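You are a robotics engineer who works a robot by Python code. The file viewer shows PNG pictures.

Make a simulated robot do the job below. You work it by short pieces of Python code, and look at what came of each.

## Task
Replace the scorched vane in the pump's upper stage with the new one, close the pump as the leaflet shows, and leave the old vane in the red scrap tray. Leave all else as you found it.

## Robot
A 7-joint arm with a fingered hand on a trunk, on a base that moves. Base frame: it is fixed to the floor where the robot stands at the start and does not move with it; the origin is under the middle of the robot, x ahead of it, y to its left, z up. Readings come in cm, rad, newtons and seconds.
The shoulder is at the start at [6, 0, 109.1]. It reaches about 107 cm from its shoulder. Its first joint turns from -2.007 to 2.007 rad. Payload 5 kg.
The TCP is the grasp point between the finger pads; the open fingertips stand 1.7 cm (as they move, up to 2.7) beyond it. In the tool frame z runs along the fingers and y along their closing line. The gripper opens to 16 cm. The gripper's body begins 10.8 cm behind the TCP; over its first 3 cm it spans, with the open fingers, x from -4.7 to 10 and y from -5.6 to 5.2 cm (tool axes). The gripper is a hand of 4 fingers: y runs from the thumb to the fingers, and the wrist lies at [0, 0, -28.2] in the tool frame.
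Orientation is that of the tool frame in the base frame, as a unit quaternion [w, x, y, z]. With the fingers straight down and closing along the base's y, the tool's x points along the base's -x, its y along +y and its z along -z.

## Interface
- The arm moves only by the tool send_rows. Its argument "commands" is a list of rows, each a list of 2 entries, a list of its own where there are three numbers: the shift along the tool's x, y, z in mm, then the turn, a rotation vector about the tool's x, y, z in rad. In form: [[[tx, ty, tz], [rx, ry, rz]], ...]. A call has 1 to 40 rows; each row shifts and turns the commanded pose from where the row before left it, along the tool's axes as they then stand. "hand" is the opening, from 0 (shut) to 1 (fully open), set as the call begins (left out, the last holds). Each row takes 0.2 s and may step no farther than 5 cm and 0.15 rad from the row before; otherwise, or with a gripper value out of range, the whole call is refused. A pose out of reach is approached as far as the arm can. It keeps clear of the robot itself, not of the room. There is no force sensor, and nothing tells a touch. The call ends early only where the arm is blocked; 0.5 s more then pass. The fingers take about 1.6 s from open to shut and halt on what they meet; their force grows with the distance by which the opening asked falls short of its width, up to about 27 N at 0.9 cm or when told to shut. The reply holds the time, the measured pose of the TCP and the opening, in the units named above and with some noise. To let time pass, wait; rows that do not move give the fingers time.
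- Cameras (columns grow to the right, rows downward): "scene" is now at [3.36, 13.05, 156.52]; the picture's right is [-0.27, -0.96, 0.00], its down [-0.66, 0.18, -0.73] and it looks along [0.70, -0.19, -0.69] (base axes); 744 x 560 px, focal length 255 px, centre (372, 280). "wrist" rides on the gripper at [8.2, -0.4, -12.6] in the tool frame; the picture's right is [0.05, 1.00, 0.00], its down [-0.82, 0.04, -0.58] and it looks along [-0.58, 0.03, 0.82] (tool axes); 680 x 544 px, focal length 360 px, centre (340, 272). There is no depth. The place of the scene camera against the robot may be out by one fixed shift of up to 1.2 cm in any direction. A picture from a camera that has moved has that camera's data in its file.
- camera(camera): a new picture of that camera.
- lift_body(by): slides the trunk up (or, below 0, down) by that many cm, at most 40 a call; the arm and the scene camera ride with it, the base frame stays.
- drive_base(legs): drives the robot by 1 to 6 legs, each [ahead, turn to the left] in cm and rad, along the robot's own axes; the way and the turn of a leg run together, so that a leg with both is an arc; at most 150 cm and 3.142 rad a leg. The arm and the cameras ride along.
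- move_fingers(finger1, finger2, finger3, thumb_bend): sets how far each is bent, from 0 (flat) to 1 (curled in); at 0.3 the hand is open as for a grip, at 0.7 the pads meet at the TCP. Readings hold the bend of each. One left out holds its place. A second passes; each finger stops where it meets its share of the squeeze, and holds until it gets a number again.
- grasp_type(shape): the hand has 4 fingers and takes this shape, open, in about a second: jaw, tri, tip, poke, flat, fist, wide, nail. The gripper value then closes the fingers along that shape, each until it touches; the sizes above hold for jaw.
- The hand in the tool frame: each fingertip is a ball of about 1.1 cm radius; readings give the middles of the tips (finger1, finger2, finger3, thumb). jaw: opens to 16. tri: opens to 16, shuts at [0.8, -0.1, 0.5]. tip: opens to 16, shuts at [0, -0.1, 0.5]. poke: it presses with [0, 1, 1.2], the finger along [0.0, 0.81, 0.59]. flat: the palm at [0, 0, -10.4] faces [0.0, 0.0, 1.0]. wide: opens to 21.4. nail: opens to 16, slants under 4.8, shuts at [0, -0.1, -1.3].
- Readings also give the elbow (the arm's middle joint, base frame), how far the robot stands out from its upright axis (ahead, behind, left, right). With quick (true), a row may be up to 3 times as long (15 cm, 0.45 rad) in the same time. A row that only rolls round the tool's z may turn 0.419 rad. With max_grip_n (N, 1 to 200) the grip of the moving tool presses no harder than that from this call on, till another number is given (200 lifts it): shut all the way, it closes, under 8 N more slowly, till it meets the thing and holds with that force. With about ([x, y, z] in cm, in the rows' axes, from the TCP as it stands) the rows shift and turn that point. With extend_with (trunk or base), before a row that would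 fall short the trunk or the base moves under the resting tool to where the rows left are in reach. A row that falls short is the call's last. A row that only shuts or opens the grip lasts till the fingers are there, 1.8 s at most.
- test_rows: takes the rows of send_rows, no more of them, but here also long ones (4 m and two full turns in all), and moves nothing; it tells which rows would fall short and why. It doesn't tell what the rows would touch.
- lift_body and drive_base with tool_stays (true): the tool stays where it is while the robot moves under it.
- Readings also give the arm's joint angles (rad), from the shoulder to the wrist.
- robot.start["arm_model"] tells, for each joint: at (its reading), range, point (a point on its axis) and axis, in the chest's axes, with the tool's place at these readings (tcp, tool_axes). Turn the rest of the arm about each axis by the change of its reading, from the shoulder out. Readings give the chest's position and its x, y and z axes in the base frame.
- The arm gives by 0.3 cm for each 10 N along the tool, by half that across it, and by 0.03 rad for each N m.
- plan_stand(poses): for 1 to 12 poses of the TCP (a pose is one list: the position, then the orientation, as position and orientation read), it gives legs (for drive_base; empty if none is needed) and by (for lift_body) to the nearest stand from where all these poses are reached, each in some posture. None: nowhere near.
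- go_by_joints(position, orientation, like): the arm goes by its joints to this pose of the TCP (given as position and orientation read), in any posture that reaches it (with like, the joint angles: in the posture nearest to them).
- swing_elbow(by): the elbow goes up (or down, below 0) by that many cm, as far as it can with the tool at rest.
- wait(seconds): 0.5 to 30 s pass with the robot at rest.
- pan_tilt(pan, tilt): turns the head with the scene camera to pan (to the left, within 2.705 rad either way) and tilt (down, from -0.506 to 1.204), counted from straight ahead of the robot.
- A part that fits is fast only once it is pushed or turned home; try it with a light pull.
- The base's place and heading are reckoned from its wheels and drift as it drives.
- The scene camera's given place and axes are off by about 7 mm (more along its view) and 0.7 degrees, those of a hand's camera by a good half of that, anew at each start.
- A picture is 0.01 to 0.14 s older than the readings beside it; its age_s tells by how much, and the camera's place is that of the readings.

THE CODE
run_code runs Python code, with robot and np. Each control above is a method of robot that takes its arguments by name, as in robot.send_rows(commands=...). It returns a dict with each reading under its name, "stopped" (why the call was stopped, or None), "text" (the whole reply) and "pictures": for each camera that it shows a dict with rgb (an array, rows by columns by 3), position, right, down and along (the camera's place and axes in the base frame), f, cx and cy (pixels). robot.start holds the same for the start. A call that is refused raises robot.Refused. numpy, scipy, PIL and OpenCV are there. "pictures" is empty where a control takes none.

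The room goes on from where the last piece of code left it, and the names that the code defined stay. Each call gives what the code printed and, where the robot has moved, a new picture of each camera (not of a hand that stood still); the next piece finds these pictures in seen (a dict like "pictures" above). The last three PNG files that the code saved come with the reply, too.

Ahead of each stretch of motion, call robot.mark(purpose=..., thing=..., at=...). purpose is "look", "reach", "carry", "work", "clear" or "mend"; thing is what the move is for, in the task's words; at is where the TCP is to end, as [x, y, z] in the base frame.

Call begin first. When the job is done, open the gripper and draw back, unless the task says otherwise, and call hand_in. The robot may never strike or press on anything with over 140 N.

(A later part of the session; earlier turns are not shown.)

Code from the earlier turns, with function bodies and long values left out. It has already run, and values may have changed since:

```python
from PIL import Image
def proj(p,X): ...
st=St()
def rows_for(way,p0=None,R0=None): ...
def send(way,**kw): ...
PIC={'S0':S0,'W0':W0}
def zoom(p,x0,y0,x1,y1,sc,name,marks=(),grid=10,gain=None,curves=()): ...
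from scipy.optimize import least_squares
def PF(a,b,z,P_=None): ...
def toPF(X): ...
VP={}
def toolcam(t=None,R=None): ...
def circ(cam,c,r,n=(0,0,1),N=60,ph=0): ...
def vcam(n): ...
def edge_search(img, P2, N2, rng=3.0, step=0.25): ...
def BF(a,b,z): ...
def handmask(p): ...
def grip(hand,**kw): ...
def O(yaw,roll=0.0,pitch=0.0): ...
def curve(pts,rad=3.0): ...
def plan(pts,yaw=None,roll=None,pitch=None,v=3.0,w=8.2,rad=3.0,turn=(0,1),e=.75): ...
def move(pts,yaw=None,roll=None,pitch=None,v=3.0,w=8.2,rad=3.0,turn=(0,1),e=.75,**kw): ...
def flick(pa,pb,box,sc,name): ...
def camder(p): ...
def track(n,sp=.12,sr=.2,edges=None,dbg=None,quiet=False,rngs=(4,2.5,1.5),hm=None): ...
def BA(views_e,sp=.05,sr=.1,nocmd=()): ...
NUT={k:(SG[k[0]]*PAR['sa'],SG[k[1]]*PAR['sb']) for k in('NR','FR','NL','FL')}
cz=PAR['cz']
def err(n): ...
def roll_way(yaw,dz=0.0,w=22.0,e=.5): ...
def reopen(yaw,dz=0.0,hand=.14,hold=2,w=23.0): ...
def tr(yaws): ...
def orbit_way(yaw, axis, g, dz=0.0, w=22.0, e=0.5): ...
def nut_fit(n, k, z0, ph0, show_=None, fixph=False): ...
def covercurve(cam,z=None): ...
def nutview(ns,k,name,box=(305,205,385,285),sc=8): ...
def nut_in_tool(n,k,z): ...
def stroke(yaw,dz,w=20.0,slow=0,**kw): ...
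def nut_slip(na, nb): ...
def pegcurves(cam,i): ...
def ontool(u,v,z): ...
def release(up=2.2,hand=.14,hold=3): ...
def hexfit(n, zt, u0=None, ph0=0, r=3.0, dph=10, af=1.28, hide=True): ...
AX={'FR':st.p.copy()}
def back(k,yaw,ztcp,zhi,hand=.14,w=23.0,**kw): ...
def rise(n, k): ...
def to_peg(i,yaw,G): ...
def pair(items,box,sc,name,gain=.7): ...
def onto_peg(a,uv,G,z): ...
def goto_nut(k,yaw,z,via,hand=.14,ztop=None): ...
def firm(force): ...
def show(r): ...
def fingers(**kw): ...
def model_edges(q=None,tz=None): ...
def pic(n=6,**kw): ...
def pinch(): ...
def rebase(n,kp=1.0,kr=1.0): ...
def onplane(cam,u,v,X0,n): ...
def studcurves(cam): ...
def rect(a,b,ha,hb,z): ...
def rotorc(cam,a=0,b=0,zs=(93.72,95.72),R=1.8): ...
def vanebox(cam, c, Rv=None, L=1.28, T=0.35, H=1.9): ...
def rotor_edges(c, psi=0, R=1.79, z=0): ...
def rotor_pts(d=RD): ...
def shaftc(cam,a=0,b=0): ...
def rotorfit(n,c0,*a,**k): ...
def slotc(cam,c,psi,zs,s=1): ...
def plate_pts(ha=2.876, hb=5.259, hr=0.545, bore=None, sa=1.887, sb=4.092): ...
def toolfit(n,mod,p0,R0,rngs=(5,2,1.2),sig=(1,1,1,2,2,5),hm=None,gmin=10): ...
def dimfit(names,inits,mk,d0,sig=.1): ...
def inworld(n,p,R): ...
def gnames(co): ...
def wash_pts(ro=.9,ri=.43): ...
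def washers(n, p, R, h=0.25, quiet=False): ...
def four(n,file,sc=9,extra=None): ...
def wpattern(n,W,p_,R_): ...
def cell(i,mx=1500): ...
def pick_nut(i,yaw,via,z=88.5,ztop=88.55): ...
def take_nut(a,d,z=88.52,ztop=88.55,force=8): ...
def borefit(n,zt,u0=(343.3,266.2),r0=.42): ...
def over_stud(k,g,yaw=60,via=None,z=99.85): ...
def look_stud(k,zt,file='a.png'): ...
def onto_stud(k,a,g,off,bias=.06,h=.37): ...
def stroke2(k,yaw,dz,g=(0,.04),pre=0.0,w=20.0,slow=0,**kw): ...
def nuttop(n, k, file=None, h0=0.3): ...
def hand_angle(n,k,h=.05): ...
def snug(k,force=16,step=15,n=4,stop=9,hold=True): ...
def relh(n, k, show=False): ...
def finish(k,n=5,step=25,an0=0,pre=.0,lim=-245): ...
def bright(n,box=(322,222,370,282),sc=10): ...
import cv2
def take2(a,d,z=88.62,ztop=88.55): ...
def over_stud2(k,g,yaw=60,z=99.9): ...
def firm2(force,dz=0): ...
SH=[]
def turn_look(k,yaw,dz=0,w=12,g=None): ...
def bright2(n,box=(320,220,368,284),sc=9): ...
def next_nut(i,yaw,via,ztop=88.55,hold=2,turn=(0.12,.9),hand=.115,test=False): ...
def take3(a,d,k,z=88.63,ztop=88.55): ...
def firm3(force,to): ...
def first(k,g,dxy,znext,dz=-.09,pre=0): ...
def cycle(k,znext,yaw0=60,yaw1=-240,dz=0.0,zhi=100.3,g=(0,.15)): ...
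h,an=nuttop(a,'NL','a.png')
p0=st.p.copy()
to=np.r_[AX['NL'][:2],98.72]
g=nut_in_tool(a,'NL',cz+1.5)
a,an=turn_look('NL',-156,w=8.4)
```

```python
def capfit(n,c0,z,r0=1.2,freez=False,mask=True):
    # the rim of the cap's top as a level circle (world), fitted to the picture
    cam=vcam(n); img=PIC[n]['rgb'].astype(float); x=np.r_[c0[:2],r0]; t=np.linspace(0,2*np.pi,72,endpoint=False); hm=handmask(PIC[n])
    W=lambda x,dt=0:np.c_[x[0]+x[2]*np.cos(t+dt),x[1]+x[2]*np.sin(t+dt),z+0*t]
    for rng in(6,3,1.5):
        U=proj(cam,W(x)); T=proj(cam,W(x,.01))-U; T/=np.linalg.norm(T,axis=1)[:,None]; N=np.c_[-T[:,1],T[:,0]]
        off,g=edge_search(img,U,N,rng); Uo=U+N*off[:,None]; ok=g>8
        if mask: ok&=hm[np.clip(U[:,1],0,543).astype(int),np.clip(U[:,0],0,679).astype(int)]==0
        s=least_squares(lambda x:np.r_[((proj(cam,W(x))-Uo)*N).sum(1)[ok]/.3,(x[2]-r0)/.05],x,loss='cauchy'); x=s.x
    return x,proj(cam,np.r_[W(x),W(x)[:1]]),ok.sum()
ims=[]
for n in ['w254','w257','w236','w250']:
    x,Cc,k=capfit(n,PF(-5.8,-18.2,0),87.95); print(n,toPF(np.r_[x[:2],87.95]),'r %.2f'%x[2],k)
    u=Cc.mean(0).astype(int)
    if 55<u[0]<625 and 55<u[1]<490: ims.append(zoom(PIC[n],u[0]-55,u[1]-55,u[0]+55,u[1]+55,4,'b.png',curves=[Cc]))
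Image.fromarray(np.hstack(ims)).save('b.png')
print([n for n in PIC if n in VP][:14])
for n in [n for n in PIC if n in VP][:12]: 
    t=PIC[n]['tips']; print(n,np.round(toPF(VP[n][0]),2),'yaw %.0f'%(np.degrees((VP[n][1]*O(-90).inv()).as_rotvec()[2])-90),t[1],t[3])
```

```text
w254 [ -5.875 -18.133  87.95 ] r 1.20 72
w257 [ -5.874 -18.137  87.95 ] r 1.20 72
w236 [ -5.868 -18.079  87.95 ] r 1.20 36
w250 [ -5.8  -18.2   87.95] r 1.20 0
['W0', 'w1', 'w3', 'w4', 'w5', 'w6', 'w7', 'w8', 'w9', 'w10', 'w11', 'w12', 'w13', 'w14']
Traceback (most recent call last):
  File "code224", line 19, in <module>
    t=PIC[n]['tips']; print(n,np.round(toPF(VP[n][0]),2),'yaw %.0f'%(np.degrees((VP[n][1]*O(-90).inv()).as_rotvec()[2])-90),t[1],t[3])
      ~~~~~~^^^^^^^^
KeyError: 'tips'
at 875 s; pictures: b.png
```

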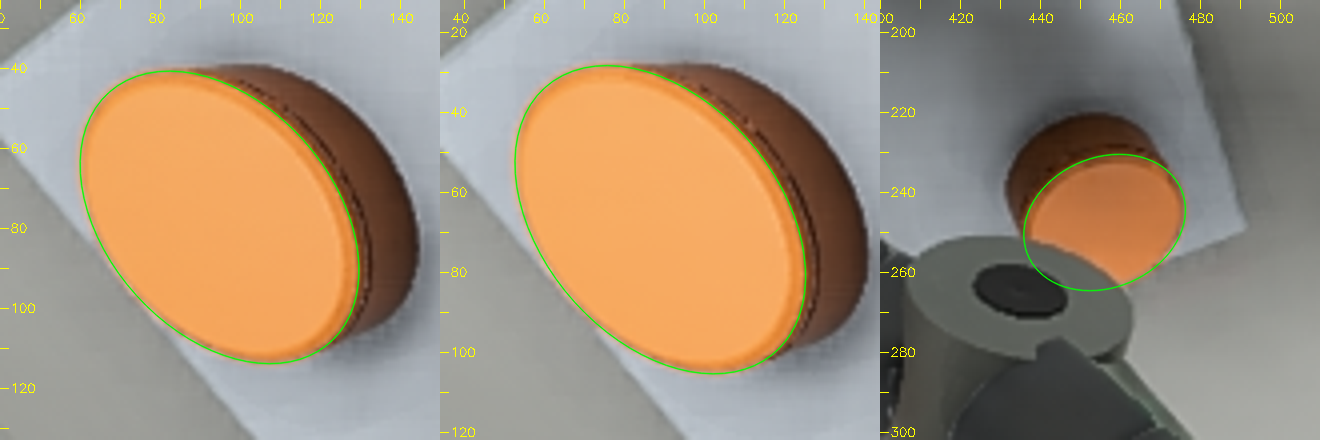

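```python
for n in ['w1','w3','w4','w5','w6','w7','w8','w9','w10','w11']:
    t=PIC[n].get('tips',np.zeros((4,3))); print(n,np.round(toPF(VP[n][0]),2),'yaw %.1f'%(np.degrees((VP[n][1]*O(-90).inv()).as_rotvec()[2])-90),t[1],t[3])
ims=[cv2.resize(PIC[n]['rgb'][190:330,280:400],None,fx=3,fy=3,interpolation=cv2.INTER_CUBIC) for n in ['w1','w3','w4','w5','w6','w7','w8','w9','w10','w11']]
Image.fromarray(np.vstack([np.hstack(ims[:5]),np.hstack(ims[5:])])).save('a.png')
def shaft_curve(cam,ang=0,c=(0,0),z=98.35,ha=.3,hb=.5):
    cs,sn=np.cos(np.radians(ang)),np.sin(np.radians(ang))
    P=[PF(c[0]+cs*a_-sn*b_,c[1]+sn*a_+cs*b_,z) for a_,b_ in((ha,hb),(ha,-hb),(-ha,-hb),(-ha,hb),(ha,hb))]
    return proj(cam,np.array(P))
ims=[]
for n in ['w11','w39','w58','w73','w209','w225','w260','w193']:
    cam=vcam(n); Cc=shaft_curve(cam); u=Cc[:4].mean(0).astype(int); print(n,u)
    ims.append(zoom(PIC[n],u[0]-25,u[1]-28,u[0]+25,u[1]+22,8,'b.png',curves=[Cc]))
Image.fromarray(np.vstack([np.hstack(ims[:4]),np.hstack(ims[4:])])).save('b.png')
```

```text
w1 [ -4.39  -0.07 107.01] yaw 0.8 [-0.07  8.99  0.58] [-0.05 -9.2   0.4 ]
w3 [  0.87  -0.04 103.99] yaw -89.0 [0.   3.21 0.67] [ 0.06 -3.5   0.38]
w4 [ 0.16 -0.1  98.78] yaw -90.0 [-0.07  2.98  0.62] [-0.07 -3.07  0.42]
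w5 [ 0.2  -0.13 98.82] yaw -90.0 [0.   1.81 0.62] [-0.02 -2.27  0.3 ]
w6 [  0.17  -0.09 101.21] yaw -90.0 [0.   1.81 0.62] [-0.02 -2.27  0.3 ]
w7 [ -5.84 -18.3   90.05] yaw -211.8 [0.   1.81 0.62] [-0.02 -2.27  0.3 ]
w8 [ -5.73 -18.33  88.29] yaw -211.8 [0.   1.81 0.62] [-0.02 -2.27  0.3 ]
w9 [ -5.74 -18.3   88.26] yaw -211.8 [0.   1.81 0.62] [ 0.   -2.15  0.28]
w10 [ -5.76 -18.28  90.71] yaw -211.8 [-0.05  2.9   0.56] [ 0.03 -3.06  0.41]
w11 [ -1.91  -4.22 100.83] yaw -239.9 [0.01 2.21 0.57] [ 0.04 -2.34  0.43]
w11 [264 278]
w39 [326 313]
w58 [360 145]
w73 [435 191]
w209 [330 146]
w225 [394 162]
w260 [357 153]
w193 [370 153]
at 875 s; pictures: a.png, b.png
```

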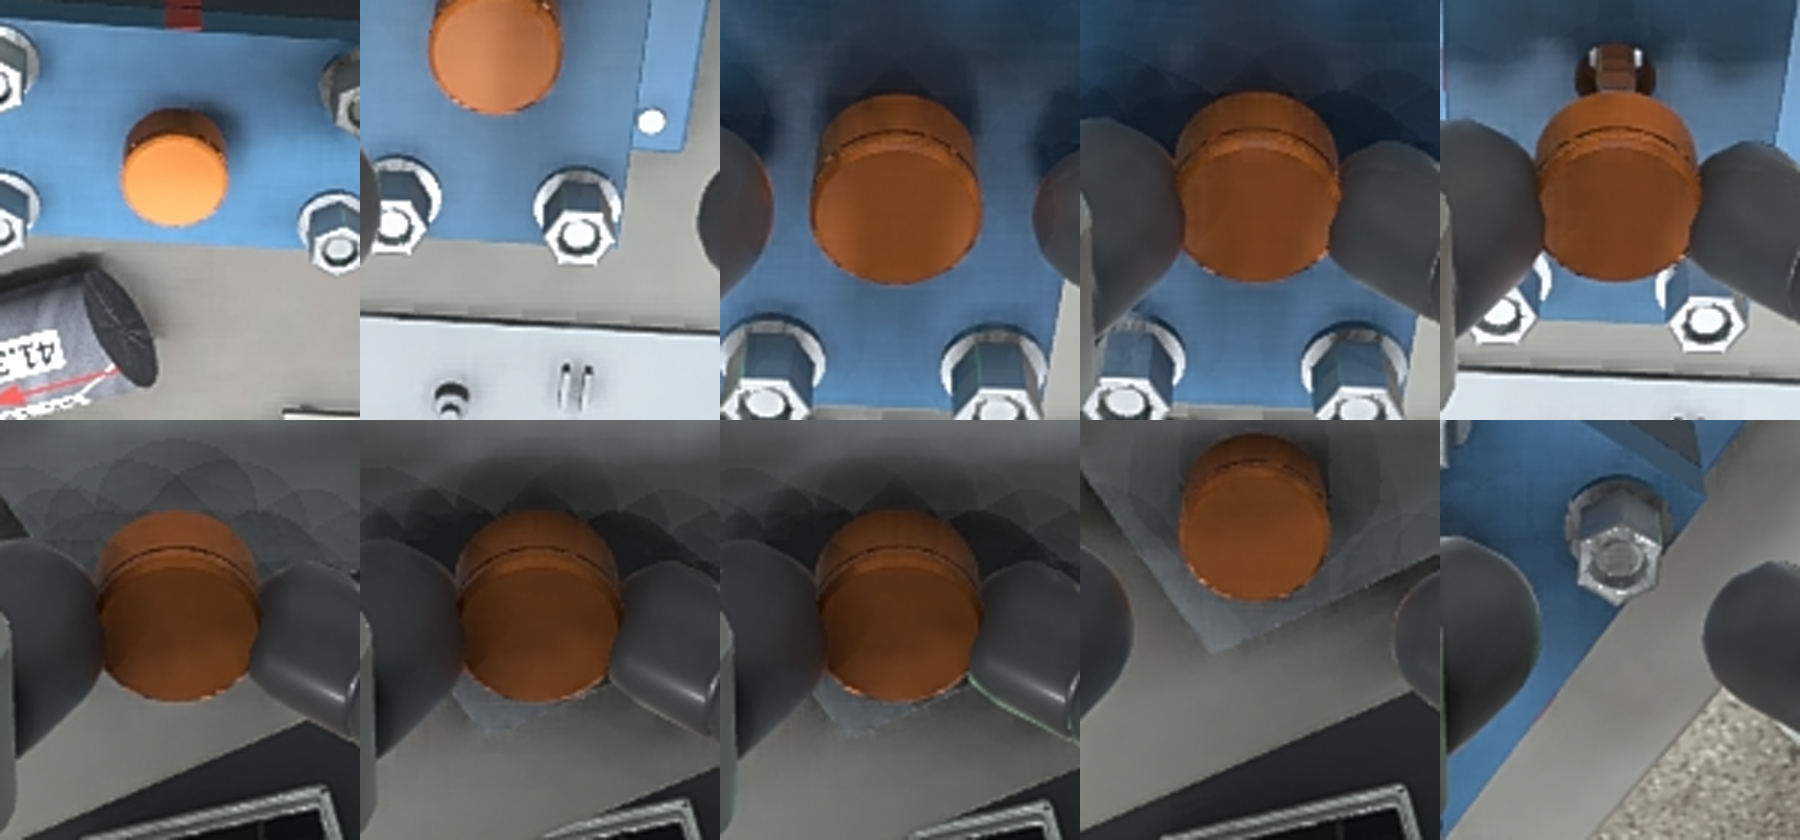

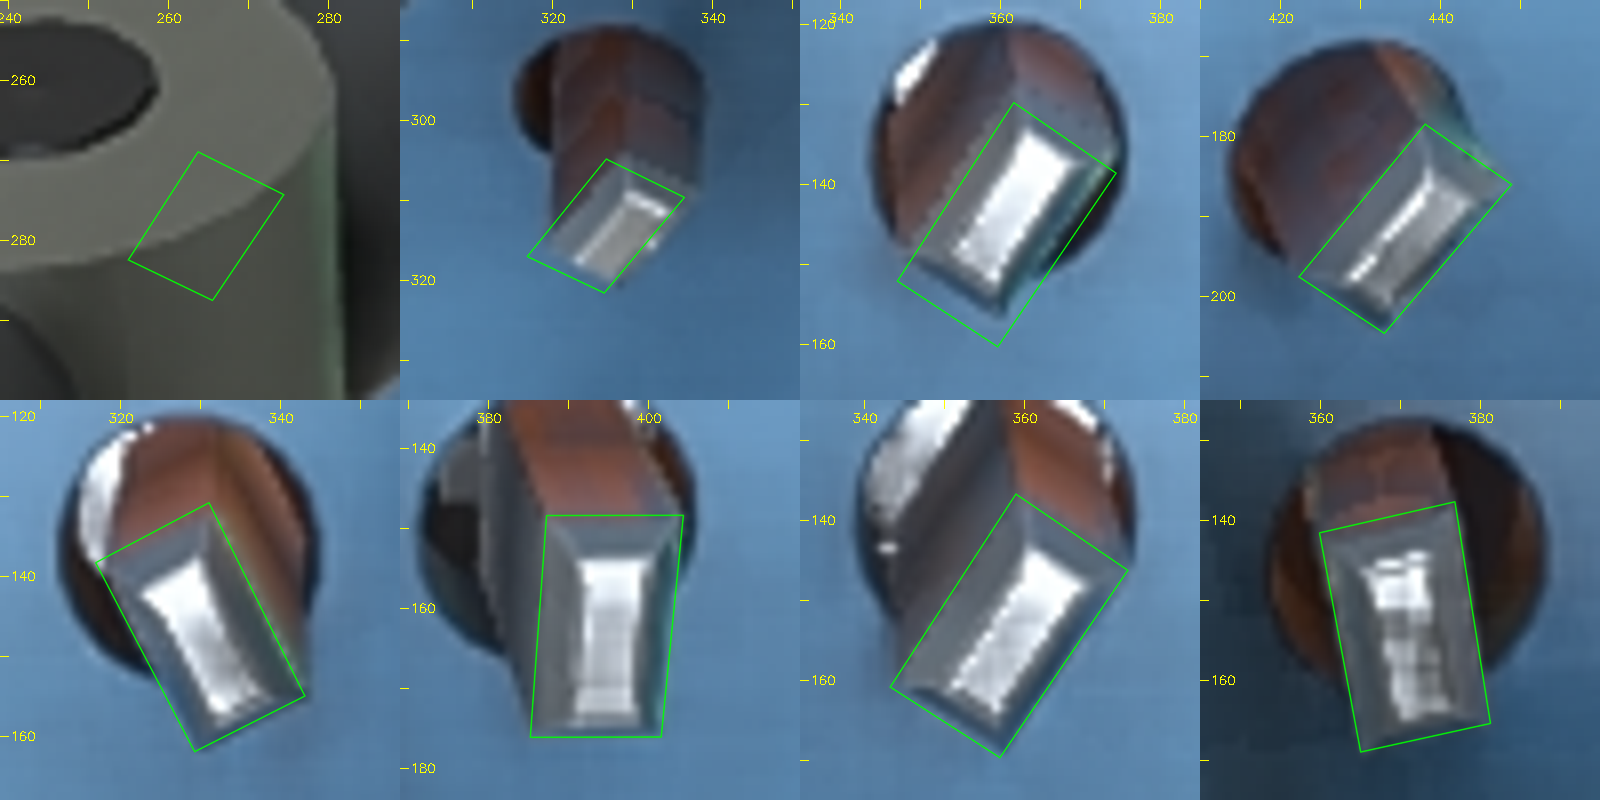

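```python
CAPB=PF(-5.872,-18.12,87.95)
way,ang=plan([st.p+[0,0,4.5],PF(-4,-9,103.3),np.r_[CAPB[:2],96],np.r_[CAPB[:2],90.7]],yaw=-211.8,roll=0,turn=(.12,.88),v=3.0,rad=3.5,e=.85)
way=[(st.p.copy()+[0,0,.01*j],st.R) for j in range(3)]+way
for p_,R_ in way: print(np.round(toPF(p_),1),round(np.degrees((R_*O(-180).inv()).as_rotvec()[2])-180),end=' | ')
tx=robot.test_rows(commands=rows_for(way))['text']; print(tx)
```

```text
[-1.9  4.1 98.7] -156 | [-1.9  4.1 98.7] -156 | [-1.9  4.1 98.7] -156 | [-1.9  4.1 99.3] -156 | [ -1.9   4.1 100.5] -156 | [ -2.    3.5 102.1] -160 | [ -2.3   1.7 103.1] -164 | [ -2.7  -0.7 103.2] -169 | [ -3.1  -3.3 103.3] -174 | [ -3.5  -6.1 103.3] -179 | [ -4.   -8.9 102.7] -184 | [ -4.5 -11.4 101.4] -189 | [ -4.9 -13.6  99.6] -194 | [ -5.4 -15.7  98. ] -199 | [ -5.7 -17.2  96.1] -204 | [ -5.8 -17.9  94.2] -208 | [ -5.9 -18.1  92.5] -212 | [ -5.9 -18.1  91.3] -212 | [ -5.9 -18.1  90.7] -212 | every row is in reach
fingertips at the last pose, as now bent (base frame): [[55.8, -28.4, 92.4], [56.9, -16.5, 89.9], [50.5, -25.4, 91.5], [57.7, -14.2, 90.3]]
at 875 s; pictures: scene, wrist
```

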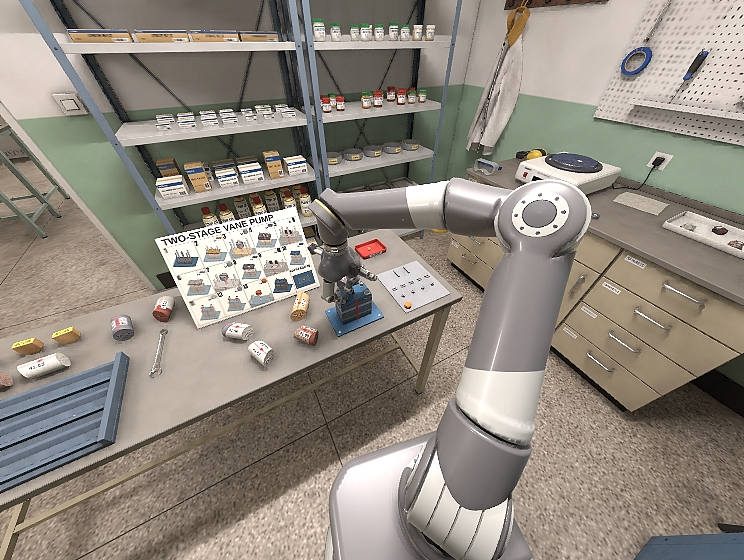

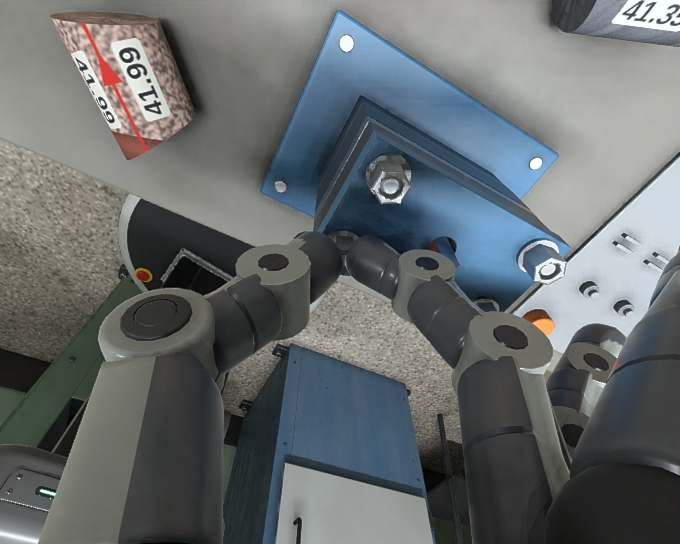

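```python
robot.mark(purpose='reach',thing='orange cap',at=[CAPB[0],CAPB[1],88.3])
r=send(way,hand=.165,max_grip_n=10); st.yaw,st.roll,st.pitch=ang
if 'out of reach' in r['text']: print(r['text'])
a=pic(12); x,Cc,k=capfit(a,CAPB,87.95); print(toPF(np.r_[x[:2],87.95]),x[2],k)
gc=VP[a][1].inv().apply(np.r_[x[:2],87.95]-VP[a][0]); print('cap top in tool',gc)
x10,Cc10,k=capfit('w10',CAPB,87.95); print('then',toPF(np.r_[x10[:2],87.95]),x10[2],k, VP['w10'][1].inv().apply(np.r_[x10[:2],87.95]-VP['w10'][0]))
pair([(PIC['w10'],[Cc10]),(PIC[a],[Cc])],(295,180,390,280),8,'a.png')
```

```text
t 879.8 pos [57.32, -15.42, 90.47] err [-0.04  -0.011 -0.23 ] w 2.73 stop None tips [2.52, 0.53] [-2.58, 0.47] idle 0.0 0.02 j3,j7 1.182 1.908
w276 pts 31 med|e| 0.24 true-cmd [-0.014 -0.033 -0.142] [-0.029 -0.012  0.225] | true-read [ 0.025 -0.022  0.088] | PF [ -5.893 -18.149  90.558]
[ -5.853 -18.096  87.95 ] 1.1931170896195493 72
cap top in tool [ 0.005 -0.067  2.608]
then [ -5.528 -18.226  87.95 ] 1.1923451698704441 72 [ 0.174 -0.174  2.759]
at 880 s; pictures: scene, wrist, a.png
```

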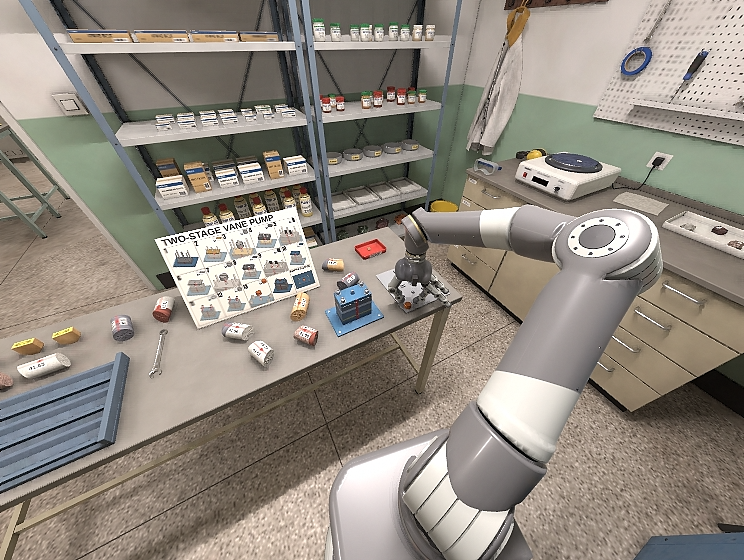

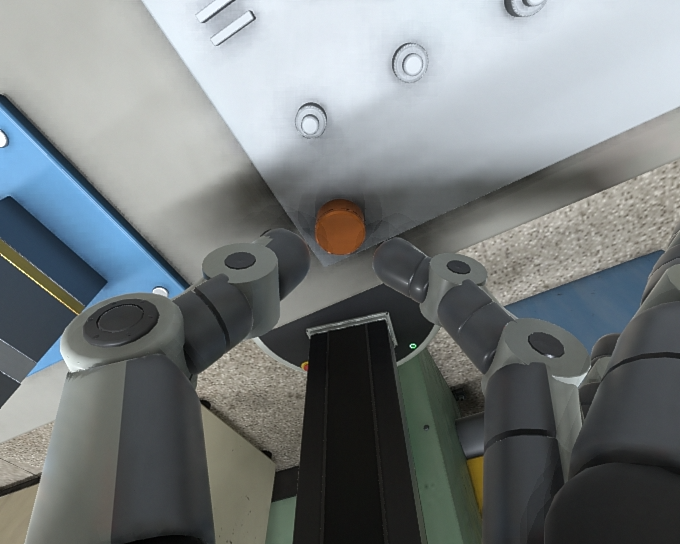

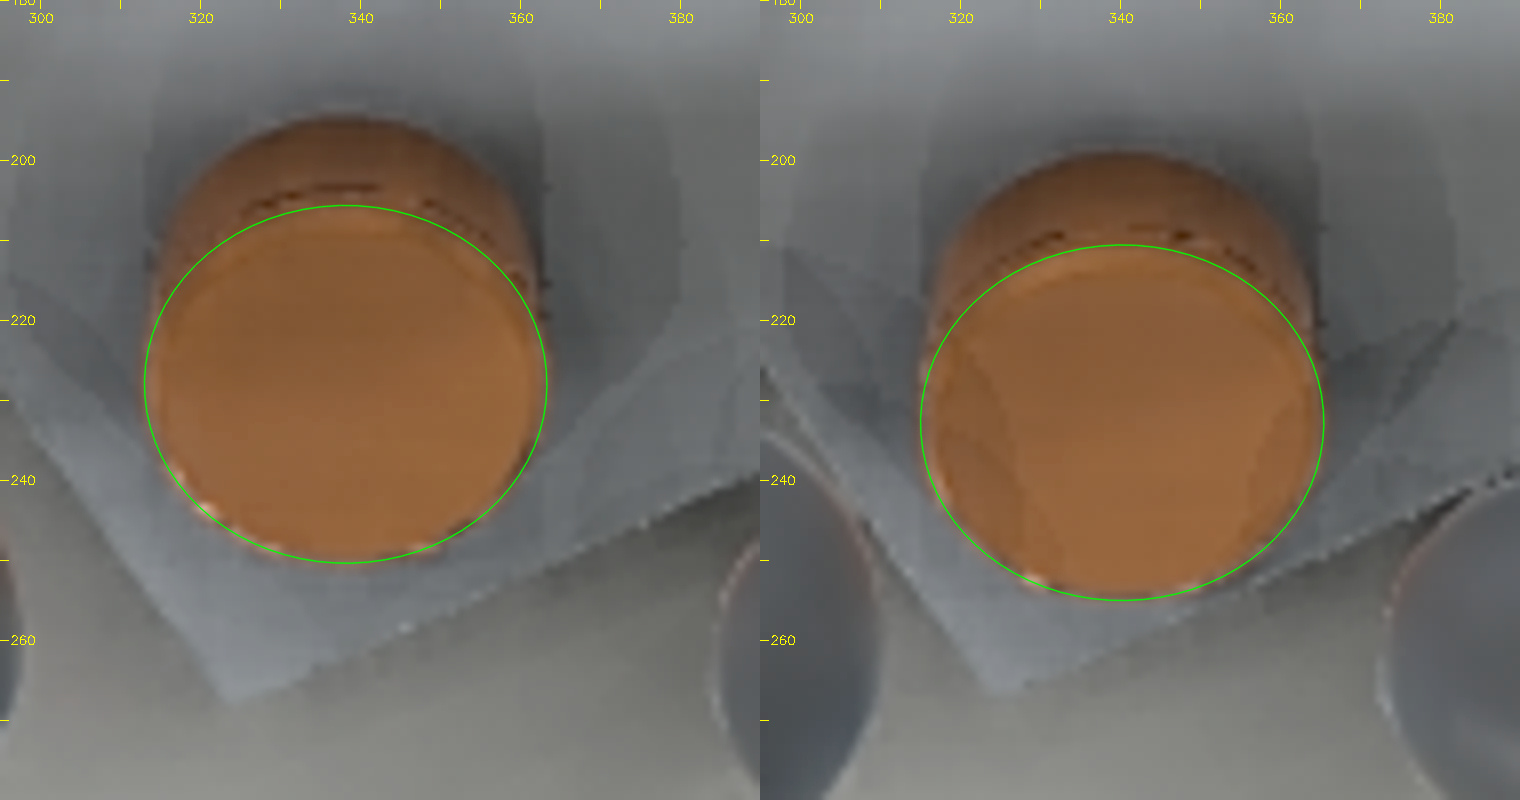

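```python
res=[]
for n in VP:
    if n not in PIC or 'tips' not in PIC[n] or not n.startswith('w') or not n[1:].isdigit() or int(n[1:])<10: continue
    cam=vcam(n); c=PF(-5.7,-18.17,87.95)
    if (c-cam['position'])@cam['along']<5: continue
    u=proj(cam,c); rr=1.2*360/((c-cam['position'])@cam['along'])
    if not(rr+8<u[0]<672-rr and rr+8<u[1]<536-rr): continue
    im=PIC[n]['rgb'].astype(float); sub=im[int(u[1]-rr*.6):int(u[1]+rr*.6),int(u[0]-rr*.6):int(u[0]+rr*.6)]
    if ((sub[...,0]>1.25*sub[...,1])&(sub[...,1]>1.2*sub[...,2])).mean()<.9: continue
    try: x,Cc,k=capfit(n,c,87.95)
    except Exception as ex: continue
    if k>55: res.append((n,toPF(np.r_[x[:2],0])[:2],x[2],rr)); print(n,np.round(res[-1][1],2),'r %.2f px %.0f'%(x[2],rr),end=' | ')
```

```text
w10 [ -5.53 -18.23] r 1.19 px 25 | w14 [ -5.55 -18.32] r 1.20 px 20 | w15 [ -5.55 -18.31] r 1.19 px 13 | w21 [ -5.51 -18.29] r 1.20 px 20 | w22 [ -5.51 -18.29] r 1.20 px 21 | w23 [ -5.51 -18.28] r 1.20 px 20 | w24 [ -5.51 -18.29] r 1.20 px 20 | w27 [ -5.51 -18.28] r 1.20 px 20 | w28 [ -5.51 -18.28] r 1.20 px 20 | w36 [ -5.56 -18.3 ] r 1.19 px 26 | w38 [ -5.85 -18.16] r 1.19 px 26 | w39 [ -5.88 -18.13] r 1.19 px 21 | w40 [ -5.87 -18.13] r 1.19 px 22 | w42 [ -5.87 -18.14] r 1.20 px 22 | w43 [ -5.88 -18.15] r 1.20 px 22 | w45 [ -5.86 -18.13] r 1.20 px 22 | w47 [ -5.85 -18.14] r 1.20 px 22 | w49 [ -5.85 -18.14] r 1.20 px 22 | w50 [ -5.87 -18.13] r 1.20 px 22 | w55 [ -5.84 -18.12] r 1.20 px 33 | w56 [ -5.83 -18.13] r 1.20 px 38 | w57 [ -5.84 -18.12] r 1.20 px 33 | w93 [ -5.87 -18.19] r 1.20 px 12 | w94 [ -5.87 -18.2 ] r 1.19 px 13 | w95 [ -5.87 -18.2 ] r 1.20 px 13 | w96 [ -5.87 -18.22] r 1.20 px 13 | w100 [ -5.86 -18.2 ] r 1.20 px 12 | w115 [ -5.87 -18.11] r 1.20 px 35 | w116 [ -5.86 -18.1 ] r 1.20 px 30 | w122 [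 -5.86 -18.21] r 1.19 px 21 | w123 [ -5.87 -18.22] r 1.20 px 24 | w124 [ -5.87 -18.22] r 1.20 px 24 | w125 [ -5.85 -18.21] r 1.20 px 12 | w126 [ -5.87 -18.22] r 1.20 px 12 | w127 [ -5.87 -18.2 ] r 1.20 px 13 | w128 [ -5.87 -18.2 ] r 1.20 px 13 | w129 [ -5.87 -18.22] r 1.20 px 13 | w130 [ -5.87 -18.2 ] r 1.20 px 14 | w131 [ -5.86 -18.18] r 1.20 px 12 | w153 [ -5.88 -18.22] r 1.19 px 12 | w154 [ -5.87 -18.23] r 1.20 px 13 | w155 [ -5.87 -18.21] r 1.20 px 13 | w156 [ -5.87 -18.22] r 1.20 px 13 | w157 [ -5.87 -18.21] r 1.20 px 12 | w158 [ -5.82 -18.08] r 1.20 px 28 | w159 [ -5.82 -18.08] r 1.20 px 32 | w160 [ -5.82 -18.07] r 1.20 px 32 | w161 [ -5.82 -18.08] r 1.19 px 29 | w174 [ -5.86 -18.2 ] r 1.20 px 14 | w175 [ -5.87 -18.19] r 1.20 px 14 | w187 [ -5.87 -18.15] r 1.20 px 16 | w188 [ -5.87 -18.17] r 1.20 px 17 | w189 [ -5.87 -18.18] r 1.20 px 19 | w190 [ -5.87 -18.18] r 1.20 px 19 | w191 [ -5.86 -18.17] r 1.20 px 20 | w193 [ -5.87 -18.2 ] r 1.20 px 13 | w197 [ -5.87 -18.17] r 1.20 px 16 | w198 [ -5.87 -18.17] r 1.20 px 16 | w199 [ -5.87 -18.18] r 1.20 px 18 | w200 [ -5.87 -18.17] r 1.20 px 19 | w239 [ -5.89 -18.15] r 1.20 px 22 | w241 [ -5.89 -18.14] r 1.20 px 22 | w243 [ -5.89 -18.15] r 1.20 px 22 | w245 [ -5.88 -18.15] r 1.20 px 22 | w248 [ -5.89 -18.15] r 1.20 px 16 | w249 [ -5.88 -18.15] r 1.20 px 21 | w251 [ -5.88 -18.18] r 1.19 px 13 | w252 [ -5.89 -18.17] r 1.19 px 13 | w254 [ -5.87 -18.13] r 1.20 px 32 | w255 [ -5.88 -18.24] r 1.19 px 38 | w256 [ -5.88 -18.24] r 1.19 px 38 | w257 [ -5.87 -18.14] r 1.20 px 34 | w269 [ -5.82 -18.2 ] r 1.20 px 16 | w270 [ -5.81 -18.2 ] r 1.20 px 17 | w271 [ -5.86 -18.22] r 1.20 px 12 | w272 [ -5.87 -18.22] r 1.20 px 12 | w276 [ -5.85 -18.1 ] r 1.19 px 25 |
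at 880 s; pictures: none, as the robot has not moved
```

```python
for n in ['w36','w37','w38']:
    t=PIC[n]['tips']; tp,tR=VP[n]; print(n,np.round(toPF(tp),2),'yaw %.1f'%(np.degrees((tR*O(-90).inv()).as_rotvec()[2])-90),[np.round(toPF(tp+tR.apply(q)),2) for q in t], t[1])
Image.fromarray(np.hstack([PIC[n]['rgb'] for n in ['w36','w37','w38']])).save('a.png')
ims=[]
for n in ['w10','w276','w36','w38','w56','w255']:
    cam=vcam(n); x,Cc,k=capfit(n,PF(-5.7,-18.17,0),87.95); u=Cc.mean(0).astype(int); R_=int(np.ptp(Cc[:,0])*.8)
    sub=PIC[n]['rgb'][max(0,u[1]-R_):u[1]+R_,max(0,u[0]-R_):u[0]+R_].astype(float); sub=np.clip((sub-20)*1.5,0,255).astype(np.uint8)
    ims.append(cv2.resize(sub,(560,560),interpolation=cv2.INTER_CUBIC))
Image.fromarray(np.vstack([np.hstack(ims[:3]),np.hstack(ims[3:])])).save('b.png')
```

```text
w36 [ -1.05 -19.33  90.64] yaw -89.8 [array([ 11.65, -16.23,  92.33]), array([  0.17, -19.32,  89.89]), array([ 11.27, -22.33,  91.99]), array([ -2.32, -19.35,  90.32])] [0.01 1.22 0.75]
w37 [ -1.08 -19.34  88.62] yaw -89.8 [array([ 11.62, -16.24,  90.29]), array([  0.14, -19.33,  87.87]), array([ 11.25, -22.34,  89.95]), array([ -2.35, -19.36,  88.3 ])] [0.01 1.22 0.75]
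w38 [ -1.06 -19.33  90.66] yaw -89.8 [array([ 11.4 , -16.27,  92.15]), array([  1.1 , -19.31,  90.03]), array([ 11.31, -22.3 ,  92.07]), array([ -3.43, -19.31,  90.3 ])] [0.01 2.16 0.63]
at 880 s; pictures: b.png
```

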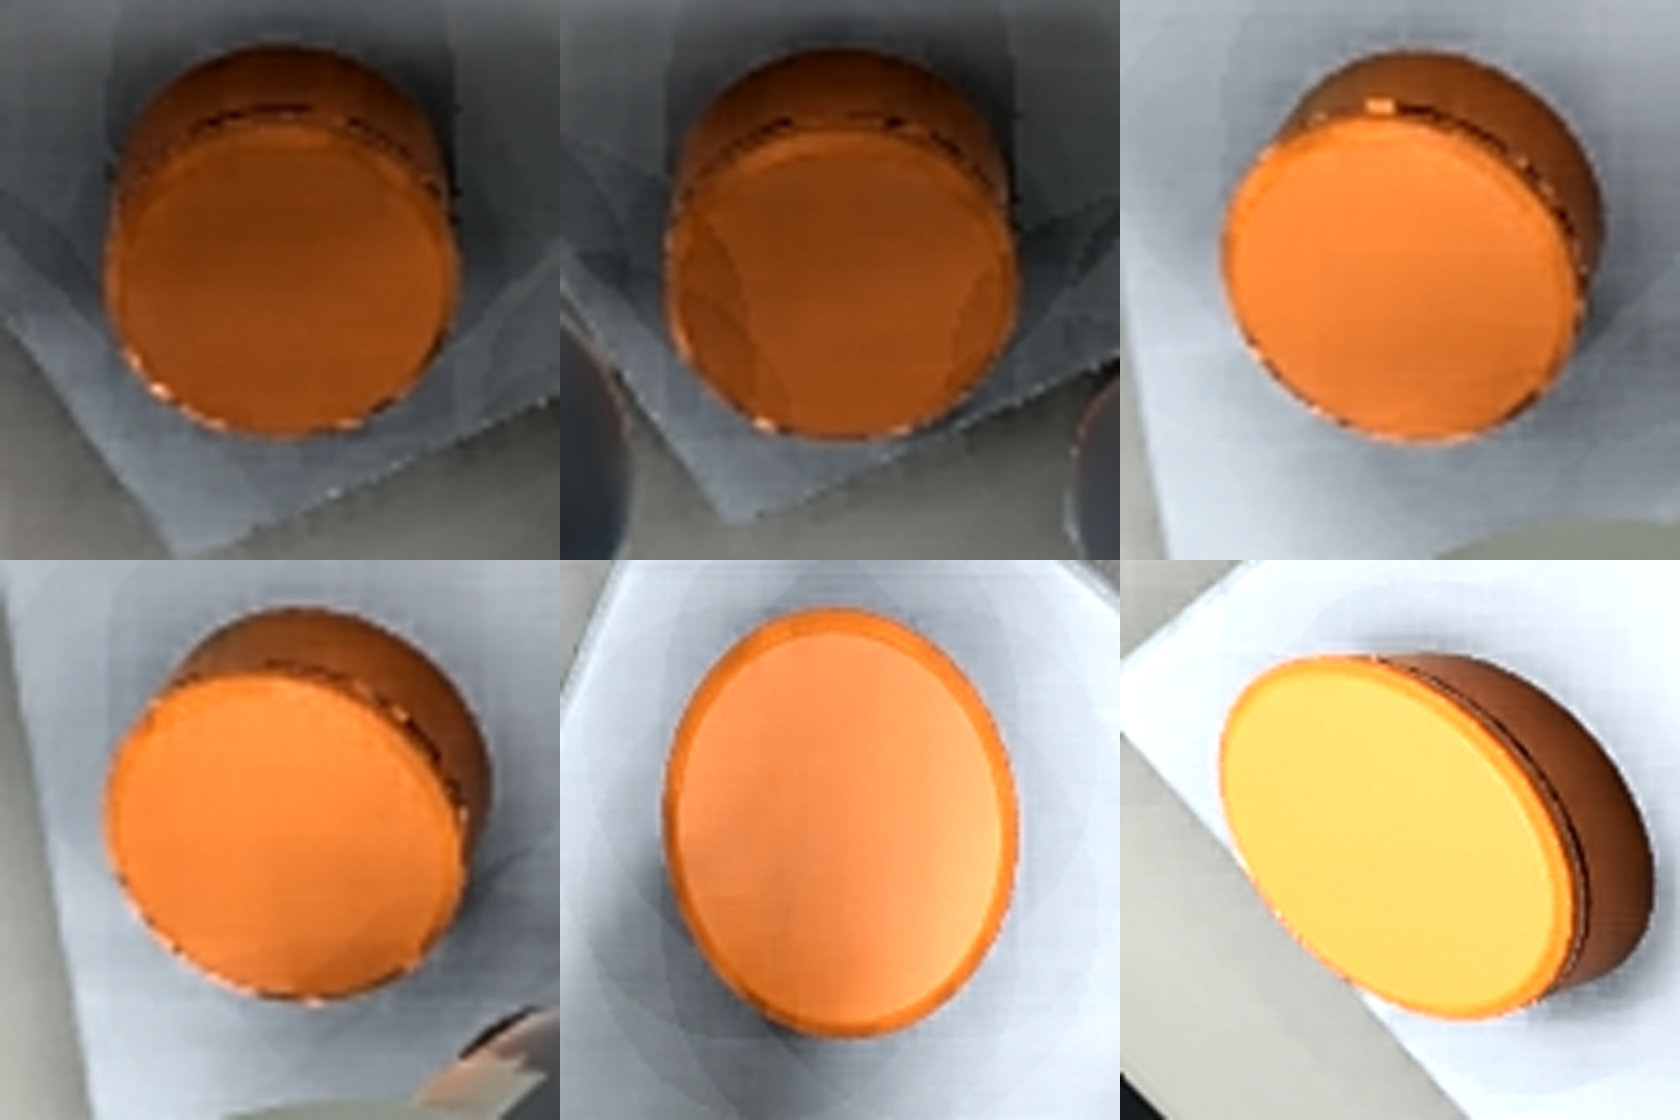

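```python
dz=88.27-VP[a][0][2]; sh=st.R.apply([gc[0],gc[1]+.06,0]); sh[2]=0
r=move([st.p+sh+[0,0,dz]],v=.7,hand=.21)
b=pic(8); x,Cc,k=capfit(b,CAPB,87.95); gc=VP[b][1].inv().apply(np.r_[x[:2],87.95]-VP[b][0]); print('cap top in tool',gc)
if abs(gc[0])<.15 and abs(gc[1]+.06)<.25 and VP[b][0][2]<88.38:
    r=grip(0,max_grip_n=9)
    c=pic(8); x,Cc2,k=capfit(c,CAPB,87.95); print('gripped: cap top in tool',VP[c][1].inv().apply(np.r_[x[:2],87.95]-VP[c][0]),x[2],k)
    pair([(PIC[b],[Cc]),(PIC[c],[Cc2])],(295,205,390,305),8,'a.png')
else: pair([(PIC[b],[Cc])],(295,205,390,305),8,'a.png')
```

```text
t 881.2 pos [57.33, -15.24, 88.35] err [-0.037  0.164 -0.062] w 3.53 stop None tips [2.74, 0.56] [-2.95, 0.38] idle 0.0 0.02 j3,j7 1.147 1.943
w277 pts 22 med|e| 0.21 true-cmd [ 0.036  0.021 -0.086] [-0.106 -0.051  0.203] | true-read [ 0.073 -0.142 -0.024] | PF [ -5.824 -18.103  88.326]
cap top in tool [-0.019  0.003  0.376]
t 882.3 pos [57.23, -15.51, 88.41] err [-0.137 -0.106 -0.002] w 2.13 stop None tips [1.81, 0.63] [-2.71, 0.35] idle 0.0 0.02 j3,j7 1.147 1.943
w278 pts 23 med|e| 0.21 true-cmd [-0.022 -0.04  -0.017] [-0.066 -0.052  0.232] | true-read [ 0.115  0.067 -0.015] | PF [ -5.894 -18.151  88.395]
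gripped: cap top in tool [ 0.066 -0.352  0.445] 1.2205354758280378 40
at 882 s; pictures: scene, wrist, a.png
```

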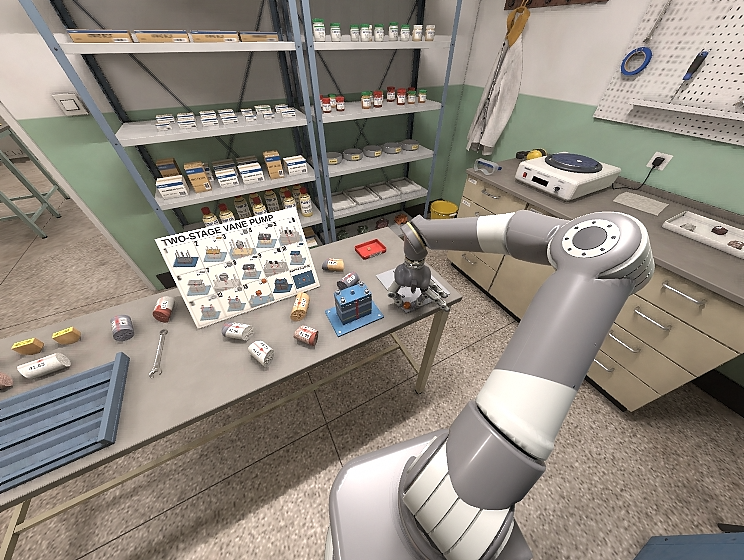

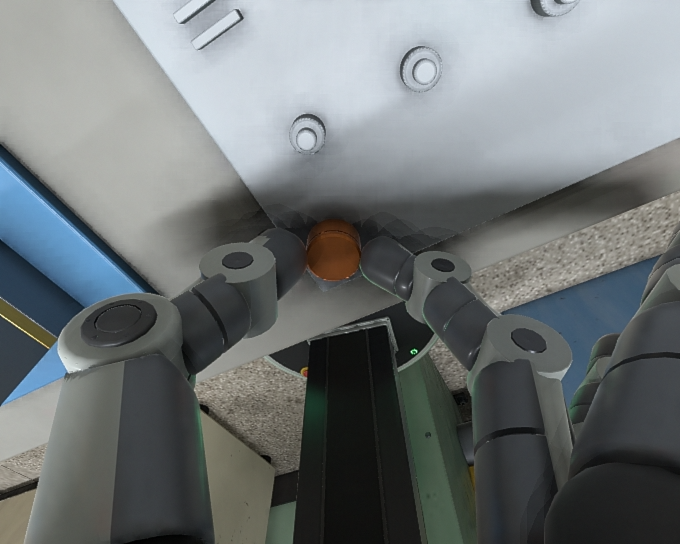

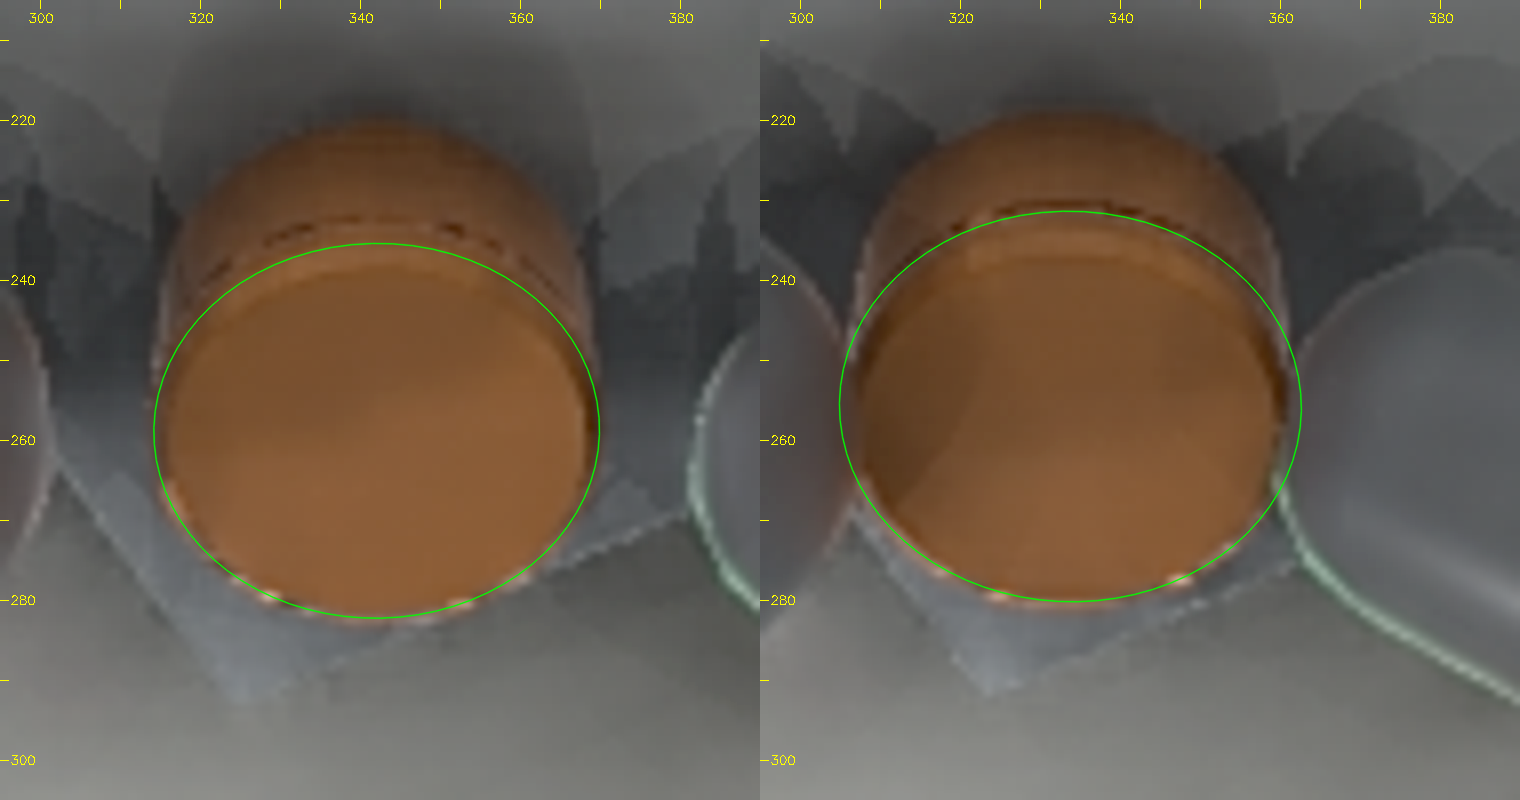

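```python
robot.mark(purpose='carry',thing='orange cap',at=PF(-.02,0,99.1).tolist())
p0=st.p.copy(); r=send([(p0+[0,0,h],st.R) for h in(.1,.25,.45,.7)])
e=pic(12)
pair([(PIC[c],[]),(PIC[e],[])],(295,205,390,305),8,'a.png')
```

```text
t 883.6 pos [57.18, -15.31, 89.01] err [-0.187  0.094 -0.102] w 2.04 stop None tips [1.69, 0.59] [-2.53, 0.3] idle 0.25 0.24 j3,j7 1.166 1.934
w279 pts 24 med|e| 0.15 true-cmd [ 0.012 -0.016 -0.081] [-0.094 -0.109  0.152] | true-read [ 0.199 -0.11   0.021] | PF [ -5.856 -18.135  89.031]
at 884 s; pictures: scene, wrist, a.png
```

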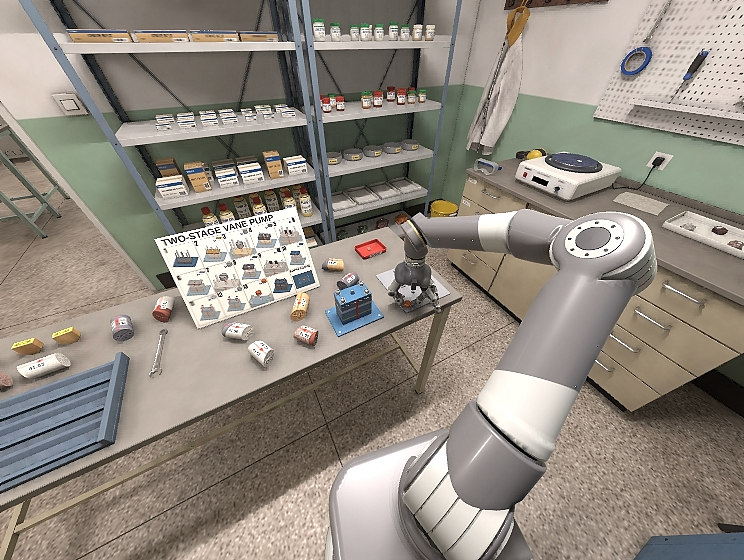

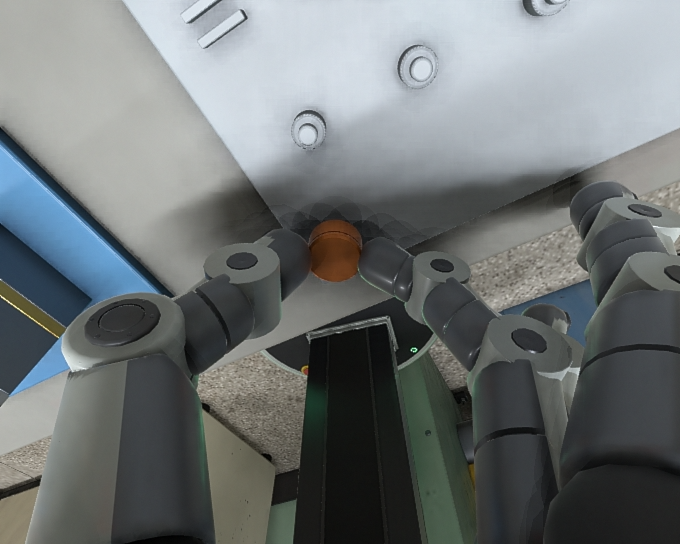

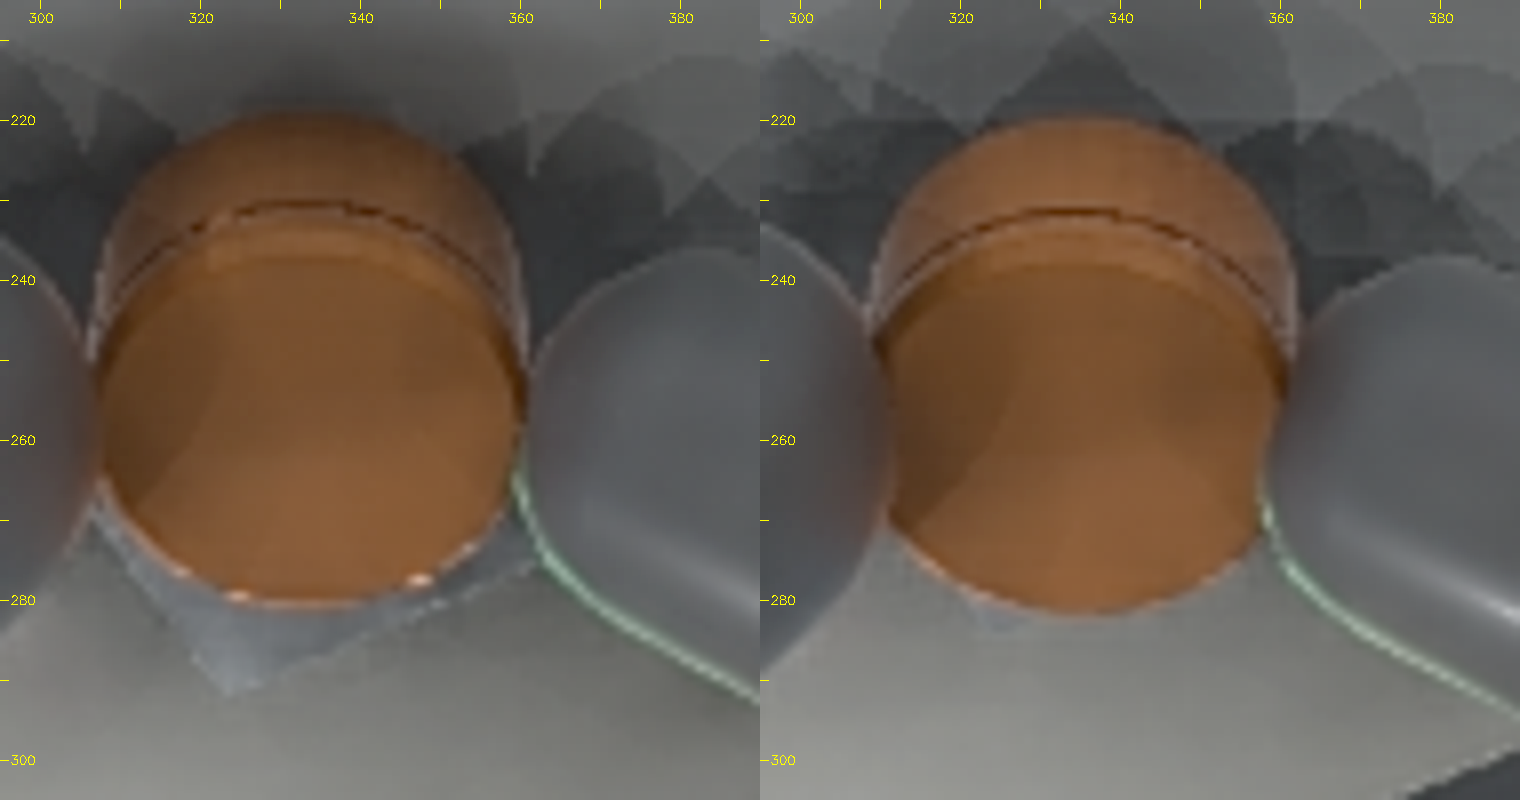

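```python
for n in ['w1','w3','w4']:
    try:
        x,Cc,k=capfit(n,PF(0,0,0),98.75,mask=(n=='w4')); print(n,toPF(np.r_[x[:2],98.75]),x[2],k)
    except Exception as ex: print(n,ex)
GC=np.array([0.0,-.275,.39])
rebase(e,.7,.6)
t=PF(-.02,0,100.7)-O(-87).apply([GC[0],GC[1],0]); w=toPF(st.p)
way,ang=plan([st.p+[0,0,8],PF(-4,-12,102.3),np.r_[t[:2],103.2],t],yaw=-87,turn=(0.08,.88),v=2.6,rad=3.5,e=.92)
tx=robot.test_rows(commands=rows_for(way))['text']; print(len(way),tx)
for p_,R_ in way: print(np.round(toPF(p_),1),round(np.degrees((R_*O(-180).inv()).as_rotvec()[2])-180),end=' | ')
if 'every row is in reach' in tx:
    r=send(way); st.yaw,st.roll,st.pitch=ang
    if 'out of reach' in r['text']: print(r['text'])
    a=pic(16); cam=vcam(a)
    w=toPF(VP[a][0]+VP[a][1].apply(GC+[0,0,1.3])); print('cap bottom',w)
    tt=np.linspace(0,2*np.pi,60); tc=toolcam()
    cc=[proj(tc,np.c_[GC[0]+1.2*np.cos(tt),GC[1]+1.2*np.sin(tt),GC[2]+dz_+0*tt]) for dz_ in(0,1.3)]
    pair([(PIC[a],[]),(PIC[a],cc+[shaft_curve(cam),circ(cam,PF(0,0,cz),.65)])],(295,190,390,300),8,'a.png')
```

```text
w1 [ 0.022  0.    98.75 ] 1.1924780339960561 72
w3 [-0.003 -0.006 98.75 ] 1.1960022994125261 72
w4 [ 0.003  0.016 98.75 ] 1.2059793157992527 72
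22 every row is in reach
fingertips at the last pose, as now bent (base frame): [[68.1, 9.1, 100.3], [61.1, 4.1, 100.0], [69.7, 3.3, 100.2], [57.1, 3.0, 100.2]]
[ -5.9 -18.1  89.3] -212 | [ -5.9 -18.1  89.9] -211 | [ -5.9 -18.1  90.8] -205 | [ -5.9 -18.1  91.9] -198 | [ -5.9 -18.1  93.2] -192 | [ -5.8 -18.1  94.7] -185 | [ -5.7 -17.7  96.3] -177 | [ -5.5 -16.8  97.9] -170 | [ -5.1 -15.6  99.2] -162 | [ -4.7 -14.2 100.4] -154 | [ -4.1 -12.6 101.5] -146 | [ -3.6 -10.8 102.2] -138 | [ -2.9  -9.  102.5] -130 | [ -2.3  -7.2 102.7] -122 | [ -1.7  -5.6 102.8] -115 | [ -1.2  -4.  102.9] -108 | [ -0.7  -2.6 103. ] -101 | [ -0.2  -1.4 102.8] -95 | [  0.1  -0.5 102.3] -89 | [  0.2  -0.1 101.5] -87 | [  0.3   0.  101. ] -87 | [  0.3   0.  100.7] -87 | t 888.5 pos [59.47, 3.75, 100.61] err [-0.062  0.141 -0.09 ] w 2.04 stop None tips [1.69, 0.59] [-2.53, 0.3] idle 0.27 0.26 j3,j7 1.419 -0.031
w280 pts 99 med|e| 0.14 true-cmd [-0.003  0.056 -0.032] [-0.302 -0.24   0.073] | true-read [ 0.059 -0.085  0.058] | PF [  0.264   0.07  100.668]
cap bottom [-0.006  0.045 98.977]
at 888 s; pictures: scene, wrist, a.png
```

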